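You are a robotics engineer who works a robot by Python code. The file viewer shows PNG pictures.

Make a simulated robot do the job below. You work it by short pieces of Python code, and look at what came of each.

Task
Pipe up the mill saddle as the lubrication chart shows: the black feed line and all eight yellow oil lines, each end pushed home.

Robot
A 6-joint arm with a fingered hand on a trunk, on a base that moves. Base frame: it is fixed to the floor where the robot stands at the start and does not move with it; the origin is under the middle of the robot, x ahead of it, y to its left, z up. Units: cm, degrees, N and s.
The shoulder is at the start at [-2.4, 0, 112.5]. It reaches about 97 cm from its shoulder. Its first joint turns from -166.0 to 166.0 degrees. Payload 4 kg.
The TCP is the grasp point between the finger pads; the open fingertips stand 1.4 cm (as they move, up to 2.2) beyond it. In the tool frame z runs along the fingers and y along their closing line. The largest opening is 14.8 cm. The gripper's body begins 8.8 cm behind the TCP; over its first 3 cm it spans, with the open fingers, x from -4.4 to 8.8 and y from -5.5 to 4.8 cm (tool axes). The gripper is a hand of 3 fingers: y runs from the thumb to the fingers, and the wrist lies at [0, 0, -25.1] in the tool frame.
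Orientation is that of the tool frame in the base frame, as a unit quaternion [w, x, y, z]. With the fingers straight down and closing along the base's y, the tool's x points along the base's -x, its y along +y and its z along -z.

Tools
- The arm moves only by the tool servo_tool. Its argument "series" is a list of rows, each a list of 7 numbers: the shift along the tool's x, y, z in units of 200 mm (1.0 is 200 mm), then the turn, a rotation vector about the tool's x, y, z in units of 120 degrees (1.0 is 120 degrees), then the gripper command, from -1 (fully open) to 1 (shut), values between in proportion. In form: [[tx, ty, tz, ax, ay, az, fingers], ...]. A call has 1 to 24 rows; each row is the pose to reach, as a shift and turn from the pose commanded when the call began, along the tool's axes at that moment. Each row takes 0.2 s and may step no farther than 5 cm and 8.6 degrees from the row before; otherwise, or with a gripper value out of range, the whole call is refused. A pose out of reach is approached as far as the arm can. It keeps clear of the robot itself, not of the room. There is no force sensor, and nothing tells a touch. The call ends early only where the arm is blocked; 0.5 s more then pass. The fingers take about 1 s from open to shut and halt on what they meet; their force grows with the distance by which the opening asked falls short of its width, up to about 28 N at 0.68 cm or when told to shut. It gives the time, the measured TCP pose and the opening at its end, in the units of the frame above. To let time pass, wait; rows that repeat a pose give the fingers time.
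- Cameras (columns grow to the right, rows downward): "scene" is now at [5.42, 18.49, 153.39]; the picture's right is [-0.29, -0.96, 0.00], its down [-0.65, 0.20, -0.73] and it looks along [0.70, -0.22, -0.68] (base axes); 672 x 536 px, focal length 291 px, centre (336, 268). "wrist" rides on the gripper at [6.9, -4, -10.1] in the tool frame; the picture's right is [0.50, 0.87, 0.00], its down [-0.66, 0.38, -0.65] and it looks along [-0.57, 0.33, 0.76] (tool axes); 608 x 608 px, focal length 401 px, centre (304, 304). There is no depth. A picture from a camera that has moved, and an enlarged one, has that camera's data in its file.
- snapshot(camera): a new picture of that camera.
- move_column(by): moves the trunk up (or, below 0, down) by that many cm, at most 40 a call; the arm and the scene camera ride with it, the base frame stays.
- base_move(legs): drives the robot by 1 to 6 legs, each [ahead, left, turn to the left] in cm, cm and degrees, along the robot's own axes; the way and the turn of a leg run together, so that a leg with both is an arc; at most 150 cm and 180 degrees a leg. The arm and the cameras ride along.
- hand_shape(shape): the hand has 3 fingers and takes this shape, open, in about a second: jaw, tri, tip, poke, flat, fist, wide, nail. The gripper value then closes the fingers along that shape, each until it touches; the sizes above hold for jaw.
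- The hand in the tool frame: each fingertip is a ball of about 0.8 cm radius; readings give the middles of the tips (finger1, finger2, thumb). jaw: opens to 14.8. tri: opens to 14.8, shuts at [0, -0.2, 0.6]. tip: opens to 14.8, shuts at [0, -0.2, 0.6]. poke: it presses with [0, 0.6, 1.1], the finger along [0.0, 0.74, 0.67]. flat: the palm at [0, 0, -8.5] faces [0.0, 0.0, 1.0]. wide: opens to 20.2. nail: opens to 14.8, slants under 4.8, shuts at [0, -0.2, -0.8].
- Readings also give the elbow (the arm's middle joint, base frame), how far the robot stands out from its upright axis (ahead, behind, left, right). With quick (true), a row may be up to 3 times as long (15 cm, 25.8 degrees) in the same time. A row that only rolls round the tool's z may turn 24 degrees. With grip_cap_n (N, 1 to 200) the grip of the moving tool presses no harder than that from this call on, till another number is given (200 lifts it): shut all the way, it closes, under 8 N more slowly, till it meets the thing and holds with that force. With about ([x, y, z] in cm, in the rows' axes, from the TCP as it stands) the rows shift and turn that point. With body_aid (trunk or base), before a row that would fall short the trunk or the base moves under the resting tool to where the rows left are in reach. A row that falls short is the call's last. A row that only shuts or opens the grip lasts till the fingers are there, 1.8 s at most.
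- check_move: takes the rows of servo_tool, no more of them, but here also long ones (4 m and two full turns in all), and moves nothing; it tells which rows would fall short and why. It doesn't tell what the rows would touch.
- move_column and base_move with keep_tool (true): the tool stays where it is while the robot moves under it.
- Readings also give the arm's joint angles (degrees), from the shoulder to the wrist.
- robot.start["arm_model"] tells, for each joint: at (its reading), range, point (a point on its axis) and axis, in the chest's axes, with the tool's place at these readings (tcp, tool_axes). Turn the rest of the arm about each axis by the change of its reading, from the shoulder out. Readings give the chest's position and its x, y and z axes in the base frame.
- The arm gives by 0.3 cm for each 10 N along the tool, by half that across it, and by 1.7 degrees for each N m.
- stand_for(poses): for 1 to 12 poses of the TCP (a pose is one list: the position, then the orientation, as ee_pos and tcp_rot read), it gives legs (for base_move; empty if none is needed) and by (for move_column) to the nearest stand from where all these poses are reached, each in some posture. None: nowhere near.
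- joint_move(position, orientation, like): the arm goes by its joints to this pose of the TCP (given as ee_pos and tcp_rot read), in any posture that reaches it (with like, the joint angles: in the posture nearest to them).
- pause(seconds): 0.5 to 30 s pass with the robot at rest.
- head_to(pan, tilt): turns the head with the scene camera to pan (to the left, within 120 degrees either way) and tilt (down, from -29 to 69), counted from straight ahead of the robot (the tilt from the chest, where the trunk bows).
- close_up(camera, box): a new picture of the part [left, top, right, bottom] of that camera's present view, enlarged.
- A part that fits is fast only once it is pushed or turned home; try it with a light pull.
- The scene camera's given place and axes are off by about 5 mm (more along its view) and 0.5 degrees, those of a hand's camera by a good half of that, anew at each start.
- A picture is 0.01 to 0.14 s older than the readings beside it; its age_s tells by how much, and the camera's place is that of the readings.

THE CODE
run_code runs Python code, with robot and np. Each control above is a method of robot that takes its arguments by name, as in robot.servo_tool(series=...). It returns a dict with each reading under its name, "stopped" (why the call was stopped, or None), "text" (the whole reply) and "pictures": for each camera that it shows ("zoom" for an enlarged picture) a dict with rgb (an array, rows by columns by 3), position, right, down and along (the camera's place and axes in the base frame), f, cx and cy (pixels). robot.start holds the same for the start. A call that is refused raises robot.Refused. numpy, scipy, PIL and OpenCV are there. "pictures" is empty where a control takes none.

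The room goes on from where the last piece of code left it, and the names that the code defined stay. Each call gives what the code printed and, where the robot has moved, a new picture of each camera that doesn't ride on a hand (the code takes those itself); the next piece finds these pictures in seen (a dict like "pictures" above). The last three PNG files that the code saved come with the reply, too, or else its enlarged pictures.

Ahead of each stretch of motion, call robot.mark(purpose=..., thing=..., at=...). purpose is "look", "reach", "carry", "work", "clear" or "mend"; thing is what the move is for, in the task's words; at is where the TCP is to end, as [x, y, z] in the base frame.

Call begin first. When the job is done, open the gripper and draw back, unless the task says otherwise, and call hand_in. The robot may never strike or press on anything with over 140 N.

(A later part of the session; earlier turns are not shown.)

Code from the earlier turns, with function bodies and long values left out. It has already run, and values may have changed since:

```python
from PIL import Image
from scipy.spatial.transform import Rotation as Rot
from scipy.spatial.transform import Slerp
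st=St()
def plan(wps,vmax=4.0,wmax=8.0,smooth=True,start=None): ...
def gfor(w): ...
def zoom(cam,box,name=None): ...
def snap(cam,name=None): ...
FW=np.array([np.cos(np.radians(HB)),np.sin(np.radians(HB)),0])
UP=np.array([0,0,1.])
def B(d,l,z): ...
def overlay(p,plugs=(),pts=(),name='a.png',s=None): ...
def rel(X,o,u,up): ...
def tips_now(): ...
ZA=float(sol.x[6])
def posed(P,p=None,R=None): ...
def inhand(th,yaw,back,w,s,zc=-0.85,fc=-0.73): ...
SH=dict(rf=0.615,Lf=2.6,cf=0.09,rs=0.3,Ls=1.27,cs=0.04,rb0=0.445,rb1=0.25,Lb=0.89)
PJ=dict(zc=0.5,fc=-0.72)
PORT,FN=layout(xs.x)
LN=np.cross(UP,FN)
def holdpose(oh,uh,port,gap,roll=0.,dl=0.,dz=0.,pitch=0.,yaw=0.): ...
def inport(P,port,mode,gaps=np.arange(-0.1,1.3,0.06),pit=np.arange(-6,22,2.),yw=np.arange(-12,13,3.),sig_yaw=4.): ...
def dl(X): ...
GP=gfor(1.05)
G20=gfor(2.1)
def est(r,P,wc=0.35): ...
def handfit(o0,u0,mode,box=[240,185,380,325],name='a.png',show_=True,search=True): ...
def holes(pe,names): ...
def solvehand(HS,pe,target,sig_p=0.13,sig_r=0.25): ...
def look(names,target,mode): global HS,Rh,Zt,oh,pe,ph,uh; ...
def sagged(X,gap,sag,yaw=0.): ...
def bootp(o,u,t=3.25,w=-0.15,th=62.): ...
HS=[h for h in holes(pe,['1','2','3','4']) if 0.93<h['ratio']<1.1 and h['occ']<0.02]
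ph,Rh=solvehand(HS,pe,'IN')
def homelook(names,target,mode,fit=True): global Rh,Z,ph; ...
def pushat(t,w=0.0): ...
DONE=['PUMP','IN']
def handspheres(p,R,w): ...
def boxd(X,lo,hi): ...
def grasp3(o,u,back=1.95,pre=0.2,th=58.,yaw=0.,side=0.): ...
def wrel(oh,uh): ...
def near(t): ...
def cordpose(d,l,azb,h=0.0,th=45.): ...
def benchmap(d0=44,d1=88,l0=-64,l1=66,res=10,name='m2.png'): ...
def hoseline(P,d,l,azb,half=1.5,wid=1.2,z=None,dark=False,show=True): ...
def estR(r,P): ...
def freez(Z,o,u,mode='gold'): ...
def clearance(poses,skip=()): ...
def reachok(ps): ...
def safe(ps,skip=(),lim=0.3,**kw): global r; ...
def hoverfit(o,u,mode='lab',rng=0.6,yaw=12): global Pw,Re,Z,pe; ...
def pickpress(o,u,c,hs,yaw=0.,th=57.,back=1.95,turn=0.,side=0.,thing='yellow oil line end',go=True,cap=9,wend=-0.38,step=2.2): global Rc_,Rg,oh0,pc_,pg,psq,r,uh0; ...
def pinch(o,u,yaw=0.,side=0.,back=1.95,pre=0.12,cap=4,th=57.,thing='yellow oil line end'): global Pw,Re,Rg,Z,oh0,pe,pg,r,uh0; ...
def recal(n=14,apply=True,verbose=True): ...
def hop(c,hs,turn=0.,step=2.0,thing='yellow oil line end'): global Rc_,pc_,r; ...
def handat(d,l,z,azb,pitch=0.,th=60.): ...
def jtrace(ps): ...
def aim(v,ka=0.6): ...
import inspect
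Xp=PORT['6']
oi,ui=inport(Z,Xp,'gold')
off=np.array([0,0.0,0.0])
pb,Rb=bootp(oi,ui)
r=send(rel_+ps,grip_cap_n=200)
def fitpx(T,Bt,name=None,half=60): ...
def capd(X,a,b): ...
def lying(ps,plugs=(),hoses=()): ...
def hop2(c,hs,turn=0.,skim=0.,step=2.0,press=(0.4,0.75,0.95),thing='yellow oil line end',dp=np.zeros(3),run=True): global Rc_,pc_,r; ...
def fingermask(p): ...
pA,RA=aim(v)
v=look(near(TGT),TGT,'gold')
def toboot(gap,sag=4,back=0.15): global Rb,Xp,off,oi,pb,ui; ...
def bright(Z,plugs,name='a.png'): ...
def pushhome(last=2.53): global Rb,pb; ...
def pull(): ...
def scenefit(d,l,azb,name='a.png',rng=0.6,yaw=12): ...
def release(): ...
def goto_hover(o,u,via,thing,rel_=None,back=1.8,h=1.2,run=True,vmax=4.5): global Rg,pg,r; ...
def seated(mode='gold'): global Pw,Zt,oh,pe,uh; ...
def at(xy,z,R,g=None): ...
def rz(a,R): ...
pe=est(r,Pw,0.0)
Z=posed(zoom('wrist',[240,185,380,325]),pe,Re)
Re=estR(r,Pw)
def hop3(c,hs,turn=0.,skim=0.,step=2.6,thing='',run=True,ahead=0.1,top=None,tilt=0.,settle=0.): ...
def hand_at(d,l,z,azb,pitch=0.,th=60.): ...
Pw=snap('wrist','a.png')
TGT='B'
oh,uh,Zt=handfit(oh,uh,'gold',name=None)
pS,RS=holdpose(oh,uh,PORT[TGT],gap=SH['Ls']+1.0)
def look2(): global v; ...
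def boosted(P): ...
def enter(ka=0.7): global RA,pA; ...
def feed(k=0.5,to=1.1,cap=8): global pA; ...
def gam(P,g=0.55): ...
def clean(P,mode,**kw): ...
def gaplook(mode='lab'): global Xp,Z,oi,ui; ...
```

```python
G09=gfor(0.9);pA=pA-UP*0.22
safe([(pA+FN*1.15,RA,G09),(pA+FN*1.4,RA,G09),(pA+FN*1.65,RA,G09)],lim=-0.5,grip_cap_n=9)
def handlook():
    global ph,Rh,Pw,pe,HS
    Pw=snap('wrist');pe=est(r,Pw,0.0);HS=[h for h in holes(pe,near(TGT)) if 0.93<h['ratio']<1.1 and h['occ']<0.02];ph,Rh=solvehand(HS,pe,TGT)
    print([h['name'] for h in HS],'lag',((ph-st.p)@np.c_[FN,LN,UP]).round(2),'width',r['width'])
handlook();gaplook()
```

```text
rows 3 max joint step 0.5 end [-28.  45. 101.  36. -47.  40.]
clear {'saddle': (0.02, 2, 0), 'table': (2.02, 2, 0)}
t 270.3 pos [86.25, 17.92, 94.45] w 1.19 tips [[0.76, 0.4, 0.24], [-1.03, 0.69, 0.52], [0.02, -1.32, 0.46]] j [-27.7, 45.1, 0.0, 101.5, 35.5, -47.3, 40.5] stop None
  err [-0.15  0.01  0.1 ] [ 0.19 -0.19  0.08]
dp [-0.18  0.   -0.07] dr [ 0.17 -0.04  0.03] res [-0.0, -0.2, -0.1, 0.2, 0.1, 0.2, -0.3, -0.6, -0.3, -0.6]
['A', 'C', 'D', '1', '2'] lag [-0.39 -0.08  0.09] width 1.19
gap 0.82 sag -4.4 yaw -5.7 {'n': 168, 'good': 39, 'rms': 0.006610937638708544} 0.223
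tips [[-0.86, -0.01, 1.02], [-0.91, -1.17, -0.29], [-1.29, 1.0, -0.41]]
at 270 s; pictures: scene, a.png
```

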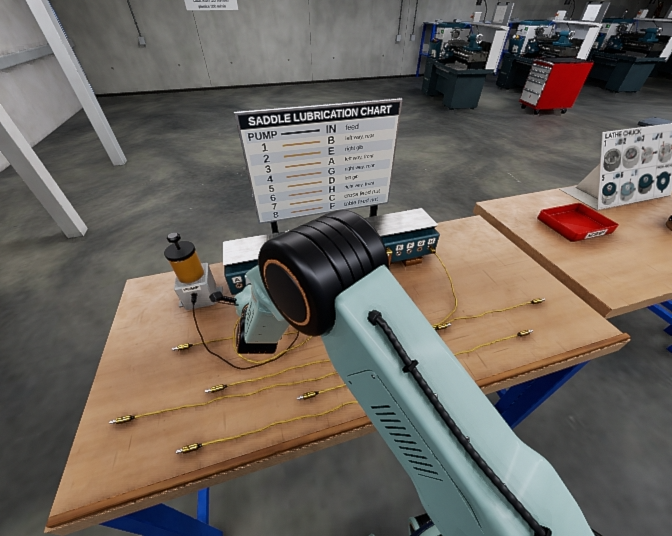

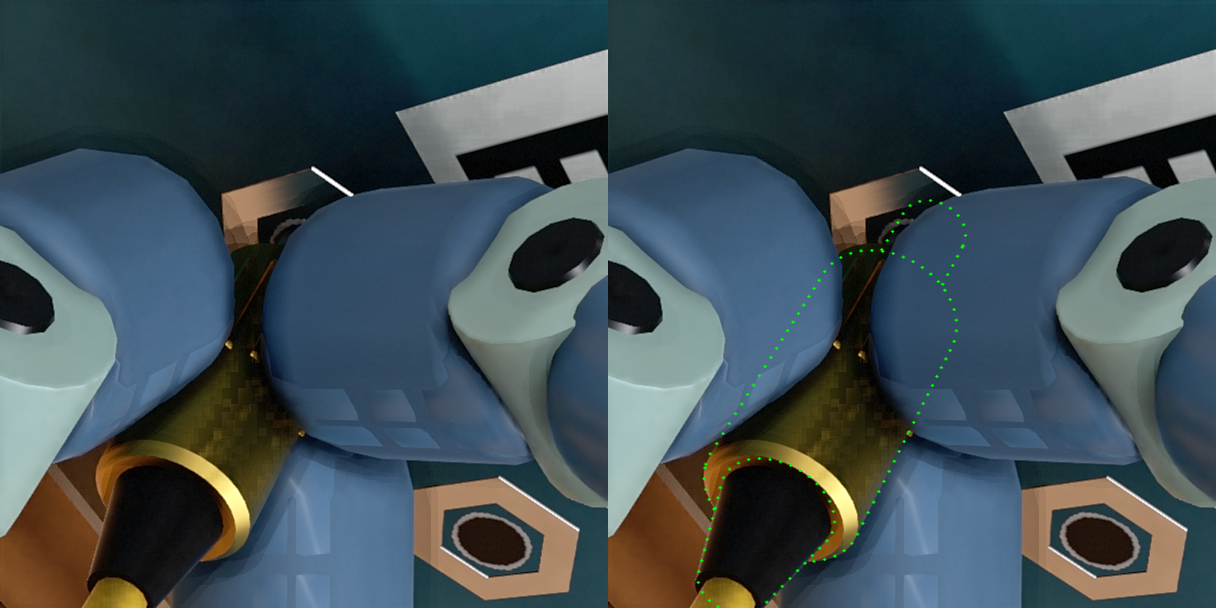

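```python
def toboot(gap,sag=2,back=0.15,fn=0.):
    global Xp,oi,ui,pb,Rb,off,Z
    Xp=PORT[TGT];lag=(ph-st.p)@np.c_[FN,LN,UP];off=LN*np.clip(lag[1],-0.12,0.12)*0.8+FN*fn
    oi,ui=sagged(Xp,gap,sag);pb,Rb=bootp(oi,ui);p0,R0=st.p.copy(),st.R
    robot.mark(purpose='reach',thing='boot of the yellow oil line end in port '+TGT,at=pb.tolist())
    mid=Slerp([0,1],Rot.concatenate([R0,Rb]))(0.5)
    safe([(p0-FN*back,R0,G20),(pb*0.5+p0*0.5+UP*0.1,mid,G20),(pb,Rb,G20)],grip_cap_n=200,lim=-0.7)
    handlook();Z=posed(zoom('wrist',[245,175,385,315],None),ph,Rh);q=gam(Z);q['keepfm']=True;oi,ui=inport(q,Xp,'lab');bright(Z,[(oi,ui)])
    lag=(ph-st.p)@np.c_[FN,LN,UP];off=np.c_[FN,LN,UP]@(lag*[0.8,0.8,0.5])
toboot(0.76,fn=-0.2)
```

```text
rows 3 max joint step 4.7 end [-29.  42. 103.  45. -41.  35.]
clear {'saddle': (-0.05, 0, 0), 'table': (1.95, 0, 0)}
t 271.4 pos [83.95, 18.21, 94.01] w 1.94 tips [[1.23, 0.75, 0.35], [-1.42, 0.94, 0.54], [0.03, -1.7, 0.62]] j [-29.3, 41.9, 0.0, 103.2, 44.7, -41.3, 34.7] stop None
  err [-0.19  0.12 -0.25] [ 0.12  0.03 -0.1 ]
dp [-0.11 -0.01 -0.  ] dr [ 0.07 -0.01 -0.13] res [0.0, -0.1, -0.1, 0.1]
['A', 'D'] lag [-0.19  0.01 -0.14] width 1.94
gap 0.70 sag 0.2 yaw -3.2 {'n': 172, 'good': 84, 'rms': 0.006190224141419577} 0.339
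at 271 s; pictures: scene, a.png
```

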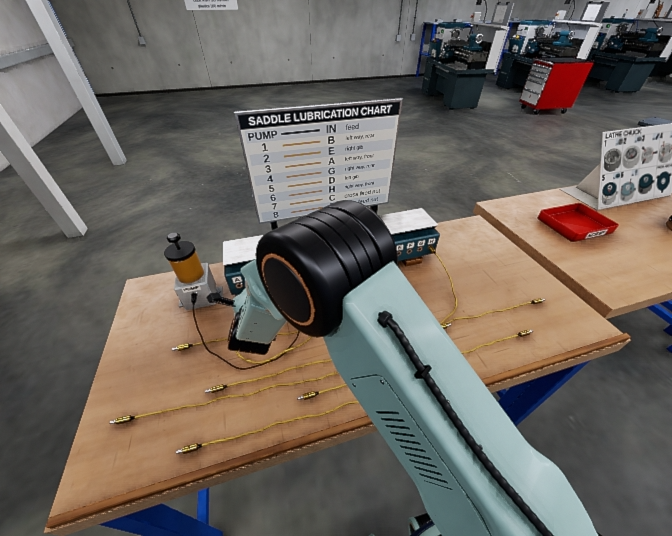

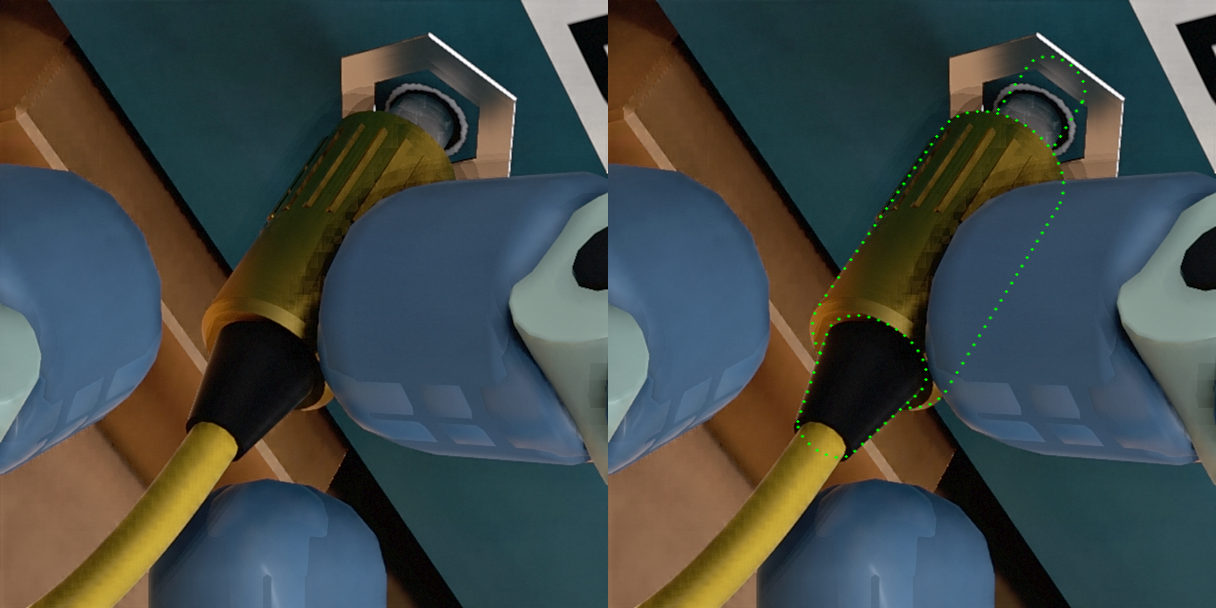

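```python
pushhome(last=2.47)
```

```text
rows 7 max joint step 0.7 end [-28.  42. 101.  45. -39.  33.]
clear {'saddle': (0.79, 6, 0), 'table': (2.79, 6, 0)}
t 274.1 pos [85.03, 17.93, 94.53] w 0.71 tips [[0.71, 0.38, 0.47], [-0.93, 0.31, 0.54], [0.02, -0.86, 0.43]] j [-28.5, 42.1, 0.0, 101.3, 45.4, -39.4, 33.1] stop None
  err [-0.58  0.1  -0.04] [ 0.02  0.24 -0.04]
dp [-0.15 -0.04 -0.06] dr [ 0.04  0.01 -0.04] res [-0.0, -0.0, -0.0, 0.2, -0.0, -0.6]
['A', 'D', '1'] lag [-0.69 -0.06 -0.03] tips [[-2.46, -0.09, 1.13], [-3.06, -0.88, -0.07], [-2.97, 0.75, 0.03]]
at 274 s; pictures: scene, a.png
```

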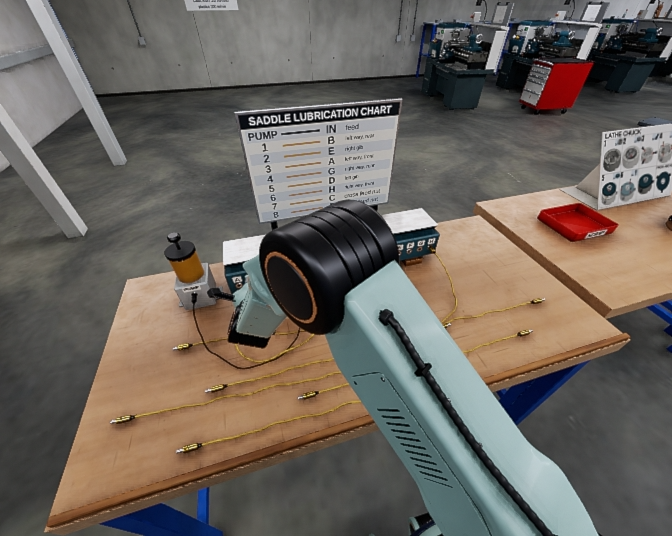

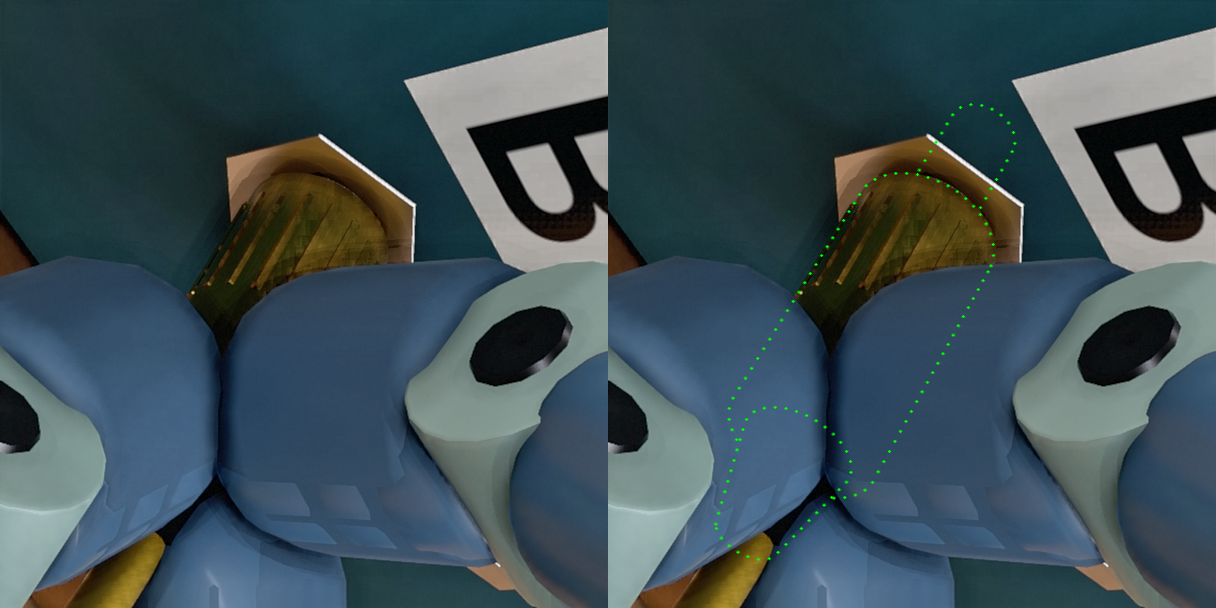

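```python
pull()
o=B(72.1,-0.6,ZA);u=Rot.from_euler('z',-87,degrees=True).apply(FW)
DONE.append('B')
al=goto_hover(o,u,[handat(76,22,100,-22),handat(73,10,98,-62)],'',release(),h=4.0,run=False)
```

```text
rows 3 max joint step 0.7 end [-29.  42. 103.  45. -40.  34.]
clear {'saddle': (1.37, 0, 0)}
t 275.2 pos [84.67, 17.93, 94.63] w 0.63 tips [[0.68, 0.43, 0.41], [-0.75, 0.46, 0.44], [0.02, -0.86, 0.43]] j [-28.8, 41.7, 0.0, 102.4, 45.0, -40.5, 33.8] stop None
  err [ 0.23 -0.05  0.01] [ 0.08 -0.16 -0.21]
dp [-0.1   0.03 -0.  ] dr [ 0.12 -0.02 -0.1 ] res [0.0, -0.1, -0.0, 0.2, -0.2, -0.5]
['A', 'D', '1'] lag [ 0.13 -0.09 -0.03] tips [[-2.94, -0.19, 1.12], [-3.45, -0.96, 0.12], [-3.35, 0.67, 0.02]]
[[-29.0, 42.0, 102.0, 45.0, -40.0, 34.0], [-30.0, 37.0, 106.0, 47.0, -40.0, 32.0], [-33.0, 32.0, 108.0, 75.0, -48.0, 21.0], [-32.0, 34.0, 103.0, 94.0, -60.0, 18.0], [-27.0, 40.0, 95.0, 109.0, -71.0, 19.0], [-19.0, 47.0, 84.0, 121.0, -77.0, 19.0]] 11.2
rows 16 max joint step 11.2 end [-18.  48.  84. 121. -76.  20.]
clear {'plugB': (2.19, 0, 24)}
at 275 s; pictures: scene, a.png
```

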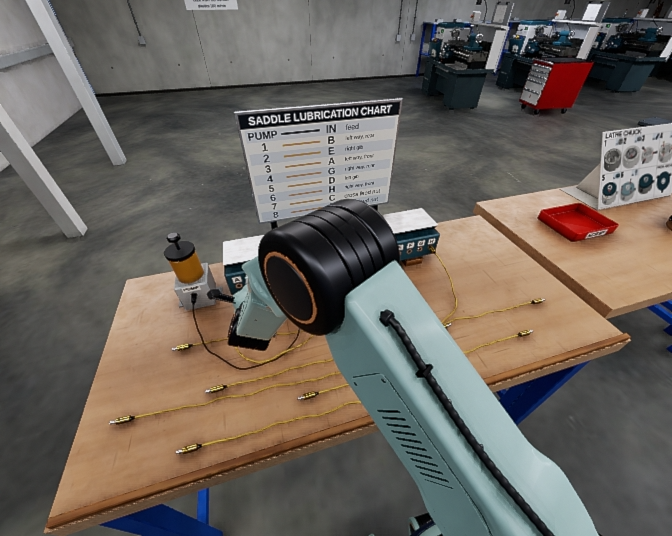

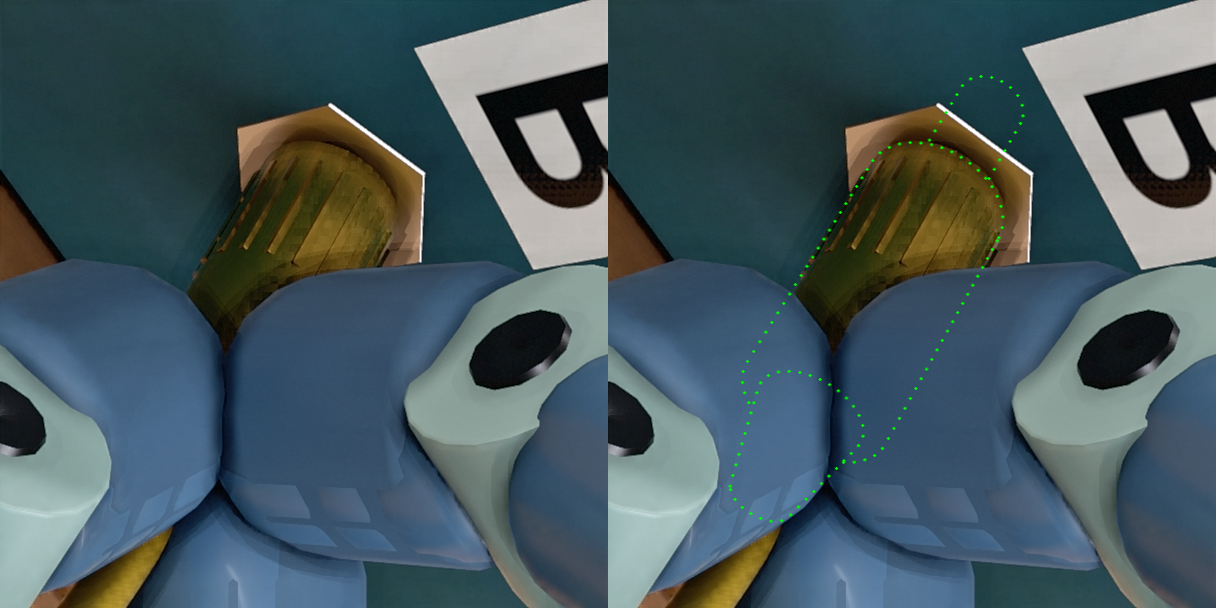

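```python
goto_hover(o,u,[handat(76,22,100,-22),handat(73,10,98,-62)],'other end of yellow oil line 1-B',release(),h=2.0)
o,u=hoverfit(o,u,rng=0.9);benchmap()
```

```text
[[-29.0, 42.0, 102.0, 45.0, -40.0, 34.0], [-30.0, 37.0, 106.0, 47.0, -40.0, 32.0], [-33.0, 32.0, 108.0, 75.0, -49.0, 21.0], [-32.0, 35.0, 103.0, 96.0, -61.0, 18.0], [-26.0, 41.0, 93.0, 111.0, -71.0, 19.0], [-18.0, 49.0, 83.0, 121.0, -76.0, 20.0]] 11.6
rows 16 max joint step 11.6 end [-18.  50.  83. 121. -75.  21.]
clear {'plugB': (2.19, 0, 24)}
t 279.5 pos [71.49, -8.06, 91.63] w 2.19 tips [[1.61, 0.89, 0.6], [-1.64, 0.88, 0.61], [0.04, -1.96, 0.58]] j [-17.9, 50.2, 0.0, 83.1, 120.6, -75.3, 21.4] stop None
  err [-0.08 -0.04  0.  ] [-0.11 -0.13  0.06]
est-cmd [-0.02 -0.03 -0.01]
good [98, 62, 49, 45, 42, 42, 34, 24, 22] score 0.408
[72.02 -1.57 88.64] -87.6 moved [[ 0.97 -0.13  0.  ]]
free z [72.08 -1.47 88.75] pitch -2.6 101
at 279 s; pictures: scene, a.png, m2.png
```

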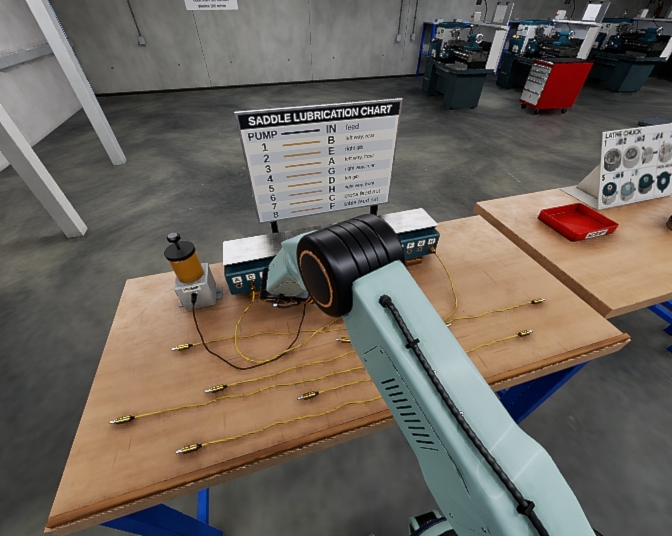

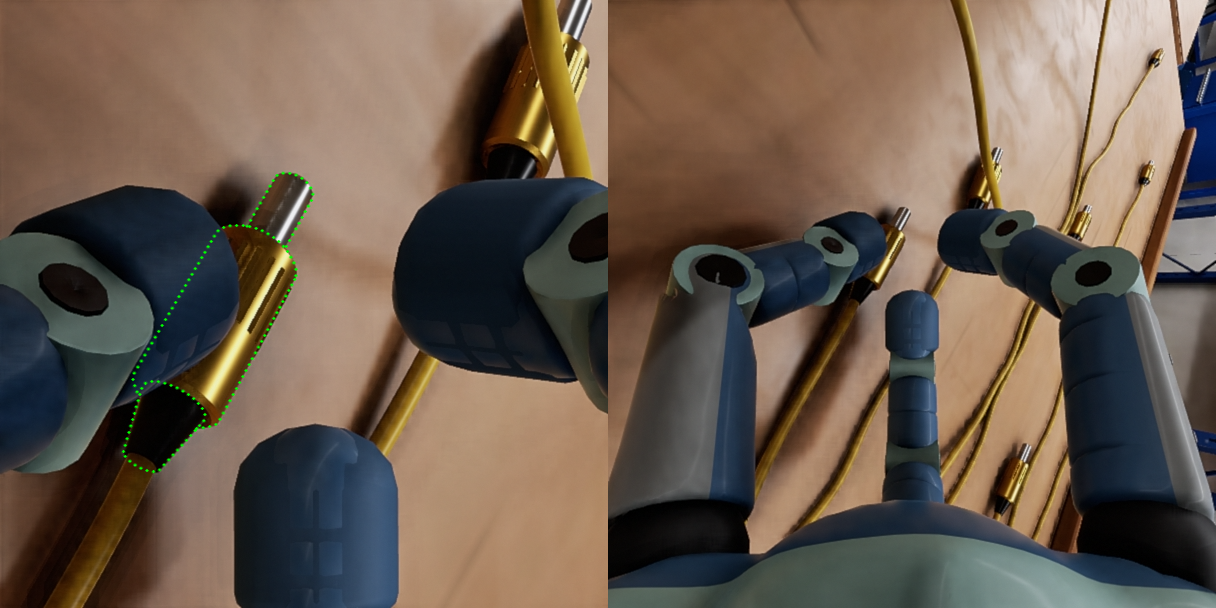

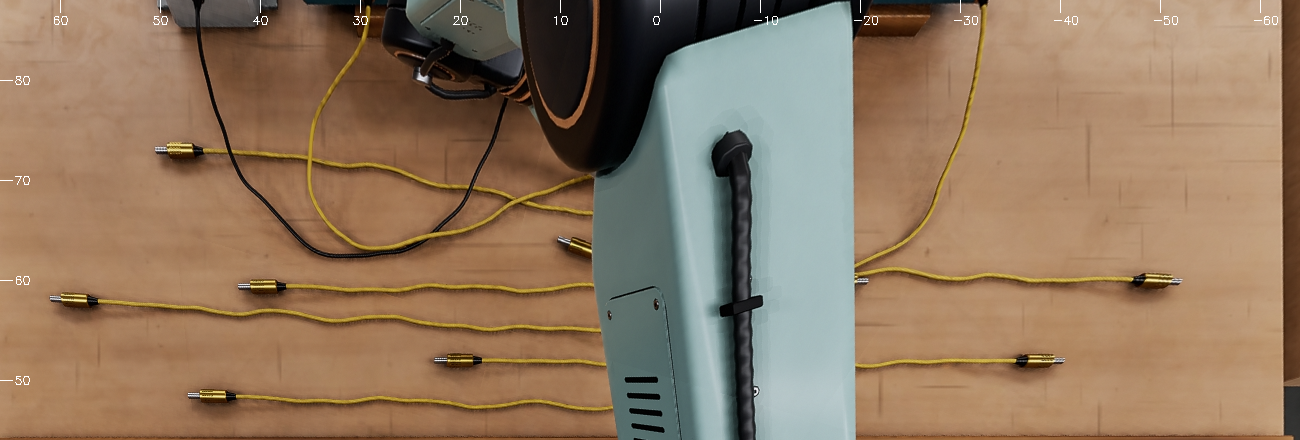

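```python
u[2]=0;u/=np.linalg.norm(u);o[2]=ZA
Pp=posed(Pw,pe,Re)
h1=hoseline(Pp,68.6,-2.5,-78,half=1.5,wid=1.0);h2=hoseline(Pp,67.6,3,-82,half=2,wid=1.0)
H8=[tuple(dl(h1[0]+h1[1]*3)[:2]),tuple(dl(h1[0])[:2]),tuple(dl(h2[0])[:2]),tuple(dl(h2[0]-h2[1]*4)[:2])]
pg,Rg=grasp3(o,u,back=1.8,th=57,pre=0.12);lying([(pg,Rg,G20)],hoses=[H8])
```

```text
hose: n 15 range [-0.5  0.9] off -0.57 slope -8.3 width 0.41 rms 0.005
  at [68.04 -2.62 88.27] az -93.7
hose: n 24 range [-2.   0.3] off -0.14 slope -2.2 width 0.41 rms 0.020
  at [67.46  2.98 88.27] az -91.6
lying {'hose0': (0.09, 0, 18)}
at 279 s; pictures: none, as the robot has not moved
```

```python
def pinch2(o,u,thing,back=1.8,**kw):
    global oh,uh,Zt
    pinch(o,u,back=back,thing=thing,**kw)
    o1,u1=inhand(57,0,back+0.1,0.25,0,**PJ);oh,uh,Zt=handfit(o1,u1,'gold',name=None);wrel(oh,uh);print('width',r['width'])
    Image.fromarray(np.hstack([overlay(Zt,[(oh,uh)],name=None),np.asarray(Pw['rgb']).astype(np.uint8)])).save('a.png')
pinch2(o,u,'other end of yellow oil line 1-B',back=1.75)
Pp=posed(Pw,pe,Re);h1=hoseline(Pp,68.0,-1.5,-85,half=2.5,wid=1.0);h2=hoseline(Pp,67.5,3,-84,half=2.5,wid=1.0)
```

```text
rows 5 max joint step 5.1 end [-17.  50.  88. 116. -70.  24.]
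clear {'manifold': (2.84, 1, 85)}
t 281.2 pos [71.33, -8.79, 89.61] w 1.28 tips [[0.55, 0.42, 0.26], [-1.18, 0.87, 0.53], [-0.02, -1.21, 0.48]] j [-17.4, 50.3, 0.0, 87.7, 115.4, -70.4, 24.0] stop None
  err [ 0.04  0.11 -0.02] [-0.23 -0.08  0.  ]
lag [0.09 0.02 0.03] tips [[-1.15, 0.1, 1.48], [-1.57, -1.19, 0.28], [-1.74, 1.11, 0.28]] half 1.15 R1 0.77 swivel 0.25
s0 0.14 th,yaw,back,w,s [58.47 -2.04  2.04  0.17  0.12] {'good': 107, 'spigot': 38, 'of': 116} [107, 107, 84, 68, 68, 39]
tips rel plug [[-1.4, 0.14, 1.52], [-1.83, -1.17, 0.34], [-1.92, 1.13, 0.29]]
width 1.28
hose: n 21 range [-2.5  2.1] off -0.04 slope -6.0 width 0.41 rms 0.164
  at [67.96 -1.5  88.27] az -98.4
hose: n 28 range [-2.5  2.1] off 0.62 slope 19.3 width 0.36 rms 0.269
  at [68.12  3.07 88.27] az -72.1
at 281 s; pictures: scene, a.png
```

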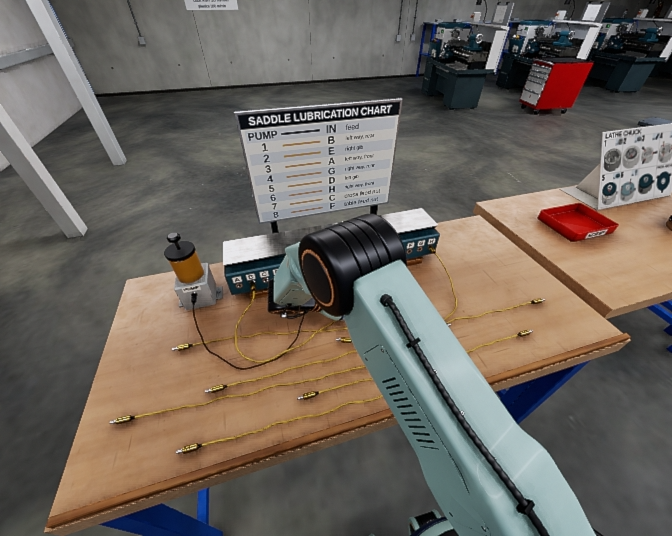

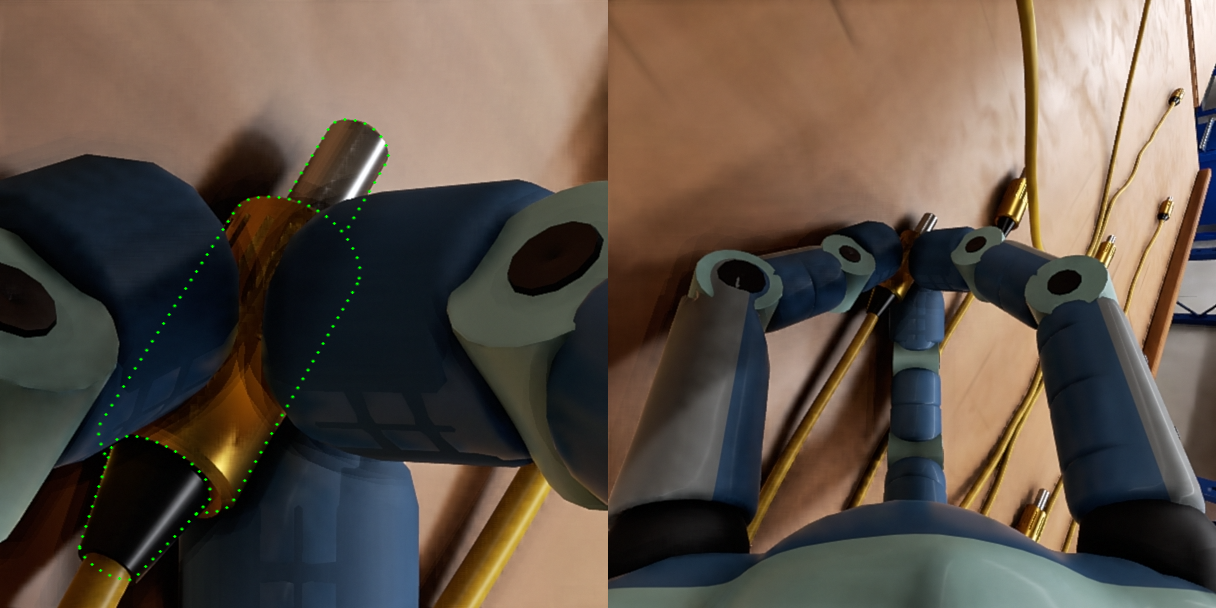

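```python
src=inspect.getsource(hoseline)
src=src.replace("    R_,G_,B_=im[...,0]+3,im[...,1]+3,im[...,2]+3\n","    R_,G_,B_=im[...,0]+3,im[...,1]+3,im[...,2]+3\n    fm=fm|(G_>R_*1.03)|(B_>R_*0.95)&(not dark)\n")
exec(src)
h1=hoseline(Pp,67.9,-1,-85,half=2.5,wid=1.0)
Zh=posed(zoom('wrist',[300,240,420,360]),pe,Re);h2=hoseline(Zh,67.9,-1,-85,half=2.5,wid=1.0);overlay(Zh,pts=[h2[0]+h2[1]*k for k in(-1.5,-1,0,1,2)],name='a.png')
```

```text
hose: n 16 range [0.7 2.2] off -0.01 slope -2.6 width 0.41 rms 0.005
  at [67.89 -1.   88.27] az -95.0
hose: n 19 range [0.3 2.1] off -0.03 slope -2.0 width 0.45 rms 0.005
  at [67.87 -1.   88.27] az -94.4
at 281 s; pictures: a.png
```

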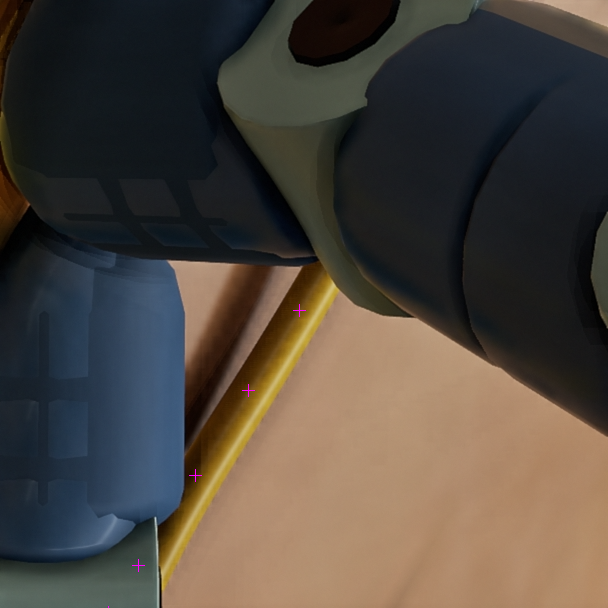

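```python
c=h2[0]-np.cross(UP,h2[1])*0.04
hop3(c,0.46,turn=-13,ahead=0,settle=0.1,thing='other end of yellow oil line 1-B');seated();print('width',r['width'])
Re=estR(r,Pw);print(dl(pe+Re.apply(oh)).round(2),[dl(x).round(2) for x in pe+Re.apply(tips_now())])
```

```text
[[0.0, 0.6], [0.0, 1.35], [0.7, 1.81], [2.74, 1.81], [4.13, 1.81], [4.13, 1.31], [4.13, 0.88], [4.13, 0.61]]
rows 8 max joint step 4.3 end [-16.  51.  87. 124. -76.  27.]
clear {'manifold': (2.8, 0, 85)}
t 283.1 pos [67.29, -9.76, 89.64] w 1.2 tips [[0.78, 0.42, 0.44], [-1.18, 0.87, 0.53], [-0.02, -1.21, 0.48]] j [-16.1, 50.6, 0.0, 87.0, 124.0, -75.8, 27.6] stop None
  err [ 0.04 -0.18  0.1 ] [-0.28 -0.42  0.17]
lag [ 0.   -0.14  0.15]
s0 0.17 th,yaw,back,w,s [58.51 -3.94  2.05  0.11  0.18] {'good': 93, 'spigot': 36, 'of': 108} [93, 93, 86, 84, 48, 46]
tips rel plug [[-1.38, 0.21, 1.45], [-1.95, -1.25, 0.3], [-1.92, 1.28, 0.19]]
width 1.2
[67.73 -3.06 88.66] [array([67.89, -1.71, 90.15]), array([66.5 , -1.09, 88.94]), array([69.03, -1.16, 88.95])]
at 283 s; pictures: scene, a.png
```

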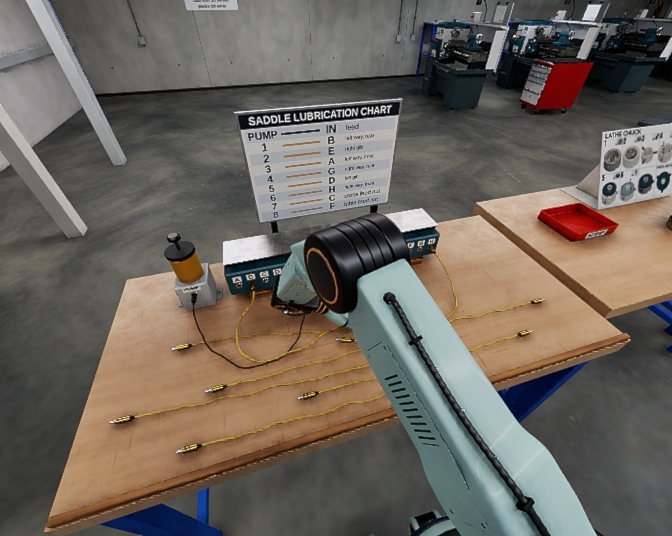

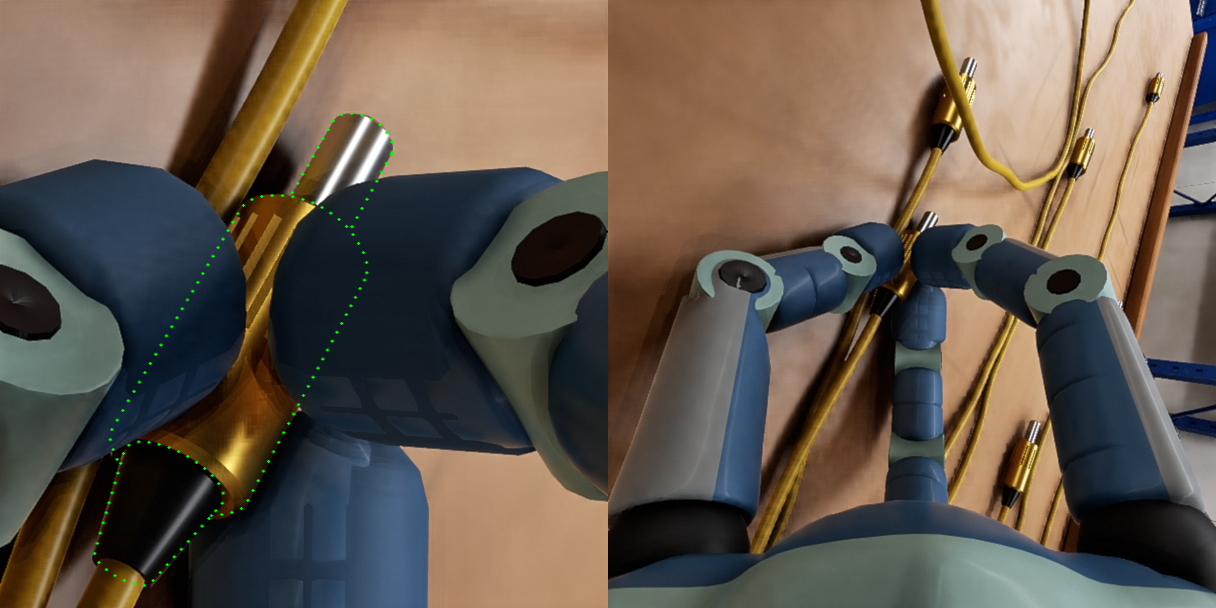

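```python
o5,u5,Zs=scenefit(63.5,9.2,69,name='b.png')
```

```text
good [102, 101, 101, 97, 47, 42, 38, 37, 28] score 0.525
[63.55  9.11 88.64] az bench 69.1
at 283 s; pictures: b.png
```

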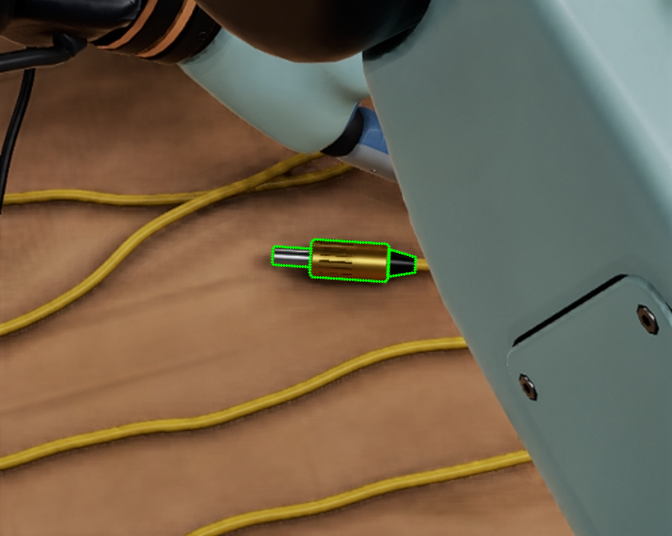

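```python
ps=hop3(o5-u5*1.3,1.2,turn=-4,step=3.6,ahead=0,run=False);reachok(ps);clearance(ps)
hop3(o5-u5*1.3,1.2,turn=-4,step=3.6,ahead=0,thing='other end of yellow oil line 1-B');seated();print('width',r['width'])
```

```text
[[0.0, 1.26], [0.7, 2.01], [4.02, 2.55], [8.26, 2.55], [10.08, 2.55], [10.08, 2.05], [10.08, 1.62], [10.08, 1.35]]
rows 8 max joint step 3.9 end [-25.  51.  86. 134. -83.  32.]
clear {}
[[0.0, 1.26], [0.7, 2.01], [4.02, 2.55], [8.26, 2.55], [10.08, 2.55], [10.08, 2.05], [10.08, 1.62], [10.08, 1.35]]
rows 8 max joint step 3.9 end [-25.  51.  86. 134. -83.  32.]
clear {}
t 285.3 pos [63.88, 0.0, 90.38] w 1.28 tips [[0.95, 0.38, 0.41], [-0.96, 0.93, 0.42], [0.05, -1.44, 0.58]] j [-25.5, 50.5, 0.0, 86.1, 133.9, -83.2, 32.3] stop None
  err [0.09 0.13 0.1 ] [-0.05  0.04 -0.3 ]
lag [-0.01  0.12  0.18]
s0 0.00 th,yaw,back,w,s [65.   -3.61  2.02 -0.44  0.01] {'good': 103, 'spigot': 33, 'of': 113} [103, 103, 103, 83, 78, 30]
tips rel plug [[-1.39, 0.17, 1.15], [-1.91, -1.28, -0.18], [-1.95, 1.26, -0.48]]
width 1.28
at 285 s; pictures: scene, a.png
```

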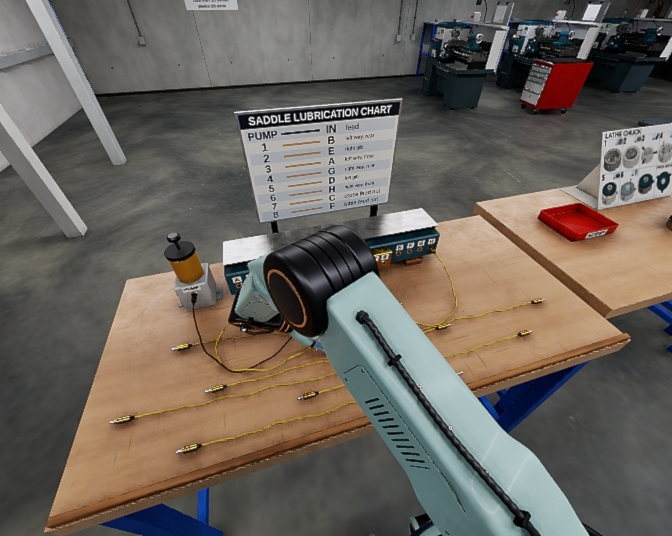

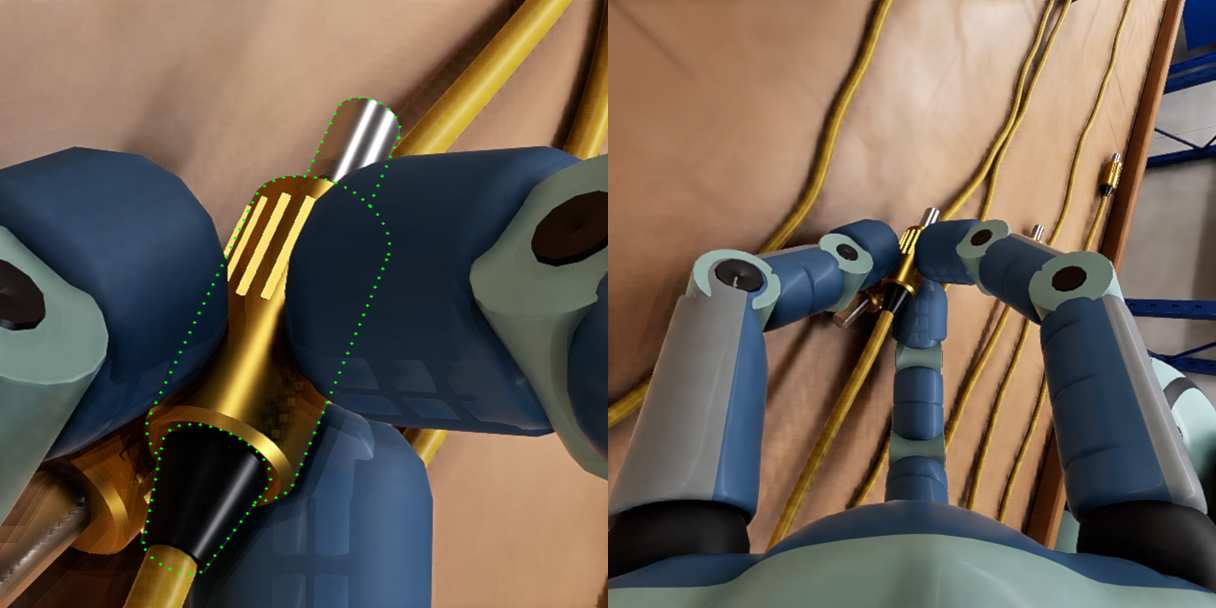

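```python
def carry(via,thing,gap=1.0,lift=2.5,vmax=3.5,run=True):
    global pS,RS
    pS,RS=holdpose(oh,uh,PORT[TGT],gap=SH['Ls']+gap,dz=0.15)
    wps=[(st.p+UP*lift,st.R,GP)]+via+[(pS-FN*3.5+UP*1.0,RS,GP),(pS,RS,GP)]
    ps=plan(wps,vmax=vmax,wmax=7);Q,mx,em=jtrace(ps);print(Q.round(0)[::3].tolist(),round(mx,1))
    if not run: clearance(ps);return ps
    robot.mark(purpose='carry',thing=thing,at=pS.tolist());safe(ps,grip_cap_n=5,lim=0.0);look2()
TGT='1'
carry([handat(65.5,9,95,-64),handat(71,11,96.5,-26)],'yellow oil line 1-B, end to port 1')
```

```text
[[-26.0, 50.0, 86.0, 134.0, -83.0, 32.0], [-28.0, 44.0, 95.0, 125.0, -79.0, 30.0], [-31.0, 37.0, 108.0, 108.0, -70.0, 31.0], [-29.0, 32.0, 119.0, 87.0, -60.0, 33.0], [-24.0, 28.0, 126.0, 59.0, -52.0, 40.0], [-14.0, 33.0, 127.0, 21.0, -54.0, 53.0]] 12.8
rows 17 max joint step 12.8 end [-13.  36. 122.  21. -51.  52.]
clear {'plugIN': (1.07, 16, 25), 'manifold': (2.57, 16, 0)}
t 289.2 pos [78.92, 1.87, 94.37] w 1.03 tips [[0.76, 0.54, 0.54], [-1.11, 0.75, 0.57], [-0.02, -1.31, 0.6]] j [-13.0, 35.8, 0.0, 121.6, 20.9, -51.2, 52.1] stop None
  err [-0.01  0.05 -0.02] [-0.26  0.02  0.08]
[('1', np.float64(1.02)), ('4', np.float64(1.02))]
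dp [-0.05  0.05 -0.05] dr [-0.12  0.03  0.06] res [-0.1, 0.0, 0.1, -0.0]
s0 0.07 th,yaw,back,w,s [71.33  0.25  2.08 -0.26  0.05] {'good': 87, 'spigot': 27, 'of': 99} [87, 85, 78, 62, 60, 45]
tip: depth -0.99 left -0.24 up -0.43 yaw -3.8 pitch -6.3
lag [-0.05  0.03 -0.03] width 1.03
at 289 s; pictures: scene, a.png
```

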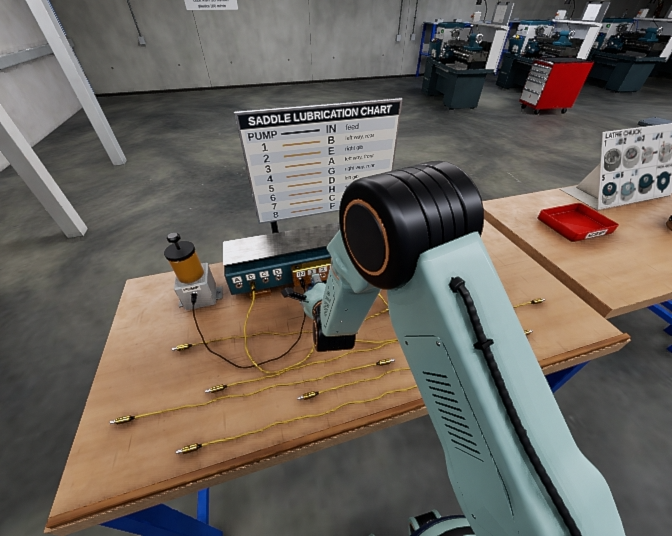

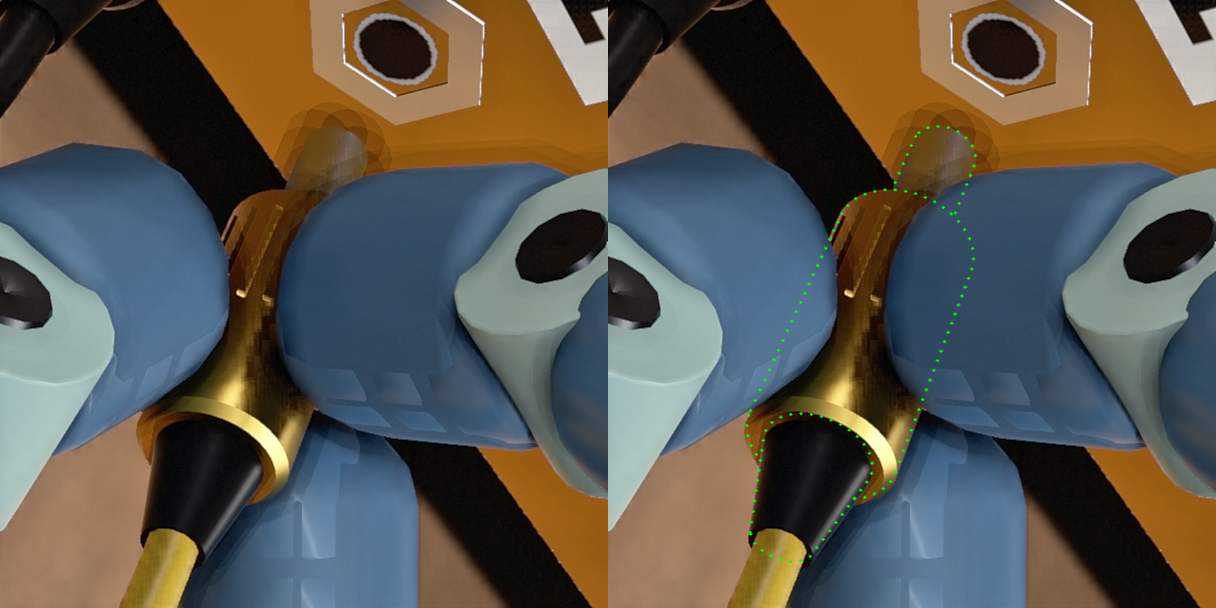

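```python
enter(ka=0.85)
```

```text
rows 3 max joint step 7.9 end [-11.  39. 121.  14. -58.  56.]
clear {'manifold': (1.46, 2, 0), 'plugIN': (0.34, 2, 26)}
t 290.3 pos [80.05, 1.64, 94.35] w 0.95 tips [[0.93, 0.43, 0.67], [-1.19, 0.65, 0.58], [-0.02, -1.31, 0.6]] j [-11.0, 38.8, 0.0, 121.0, 13.6, -58.5, 55.3] stop None
  err [-0.08 -0.07 -0.13] [-0.33 -0.09 -0.02]
[('3', np.float64(1.02)), ('4', np.float64(1.02)), ('5', np.float64(1.02))]
dp [-0.08 -0.01  0.01] dr [-0.12  0.02 -0.04] res [-0.1, -0.2, -0.1, 0.4, 0.2, -0.1]
s0 0.02 th,yaw,back,w,s [67.8   0.63  2.01 -0.15  0.02] {'good': 91, 'spigot': 25, 'of': 95} [91, 71, 66, 62, 57, 52]
tip: depth 0.15 left -0.11 up 0.14 yaw -1.0 pitch 2.6
lag [-0.12 -0.09  0.02] width 0.95
at 291 s; pictures: scene, a.png
```

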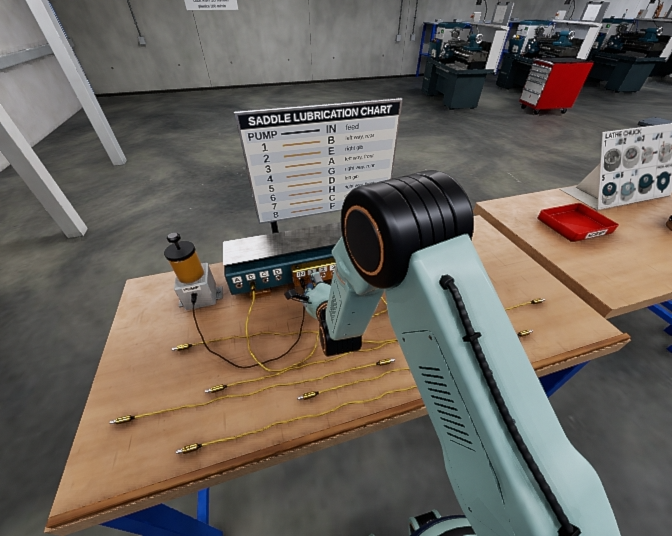

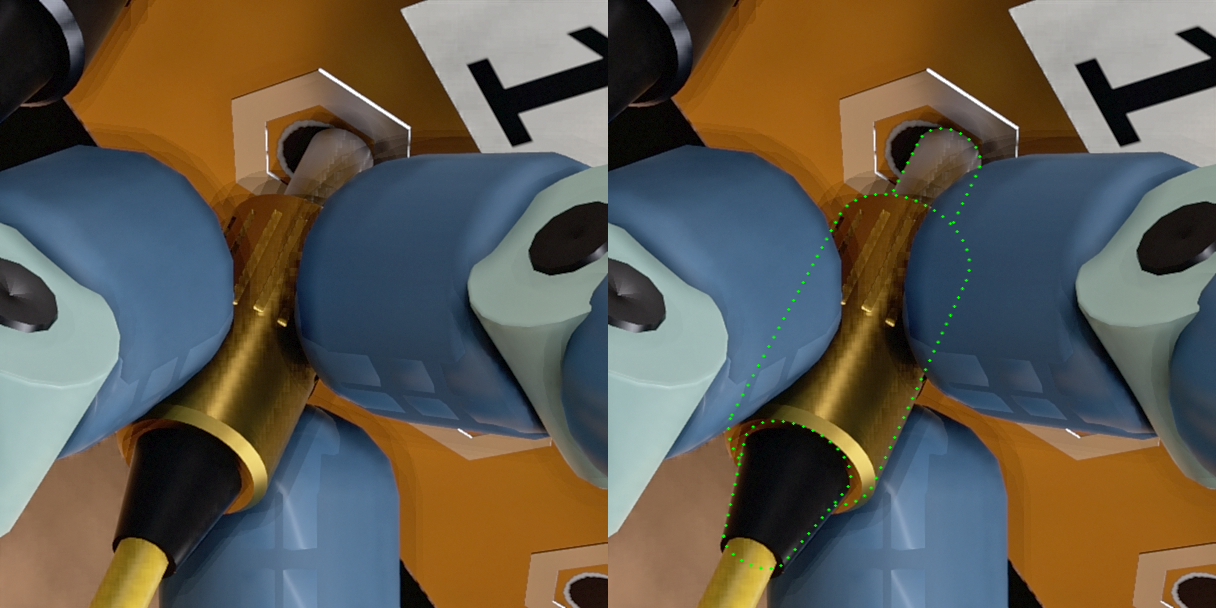

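```python
G07=gfor(0.72)
safe([(pA+FN*0.1+LN*0.1,RA,G07),(pA+FN*0.1+LN*0.1,RA,G07)],lim=-0.3,grip_cap_n=4);look2()
```

```text
rows 2 max joint step 0.3 end [-11.  39. 121.  14. -58.  56.]
clear {'manifold': (1.71, 0, 0), 'plugIN': (0.47, 0, 26)}
t 291.3 pos [79.96, 1.73, 94.39] w 0.73 tips [[0.81, 0.45, 0.46], [-1.11, 0.69, 0.64], [-0.01, -1.13, 0.59]] j [-11.2, 38.9, 0.0, 121.1, 13.8, -58.7, 55.3] stop None
  err [ 0.02 -0.1  -0.09] [-0.16 -0.18 -0.02]
[('3', np.float64(1.02)), ('4', np.float64(1.02)), ('5', np.float64(1.02))]
dp [-0.04  0.03 -0.03] dr [-0.07  0.02 -0.  ] res [-0.0, -0.2, -0.2, 0.4, 0.2, -0.2]
s0 0.08 th,yaw,back,w,s [68.03  0.3   2.13 -0.13  0.07] {'good': 78, 'spigot': 20, 'of': 93} [78, 65, 64, 63, 55, 54]
tip: depth 0.14 left -0.04 up 0.05 yaw -0.7 pitch 2.3
lag [-0.05 -0.08 -0.05] width 0.73
at 291 s; pictures: scene, a.png
```

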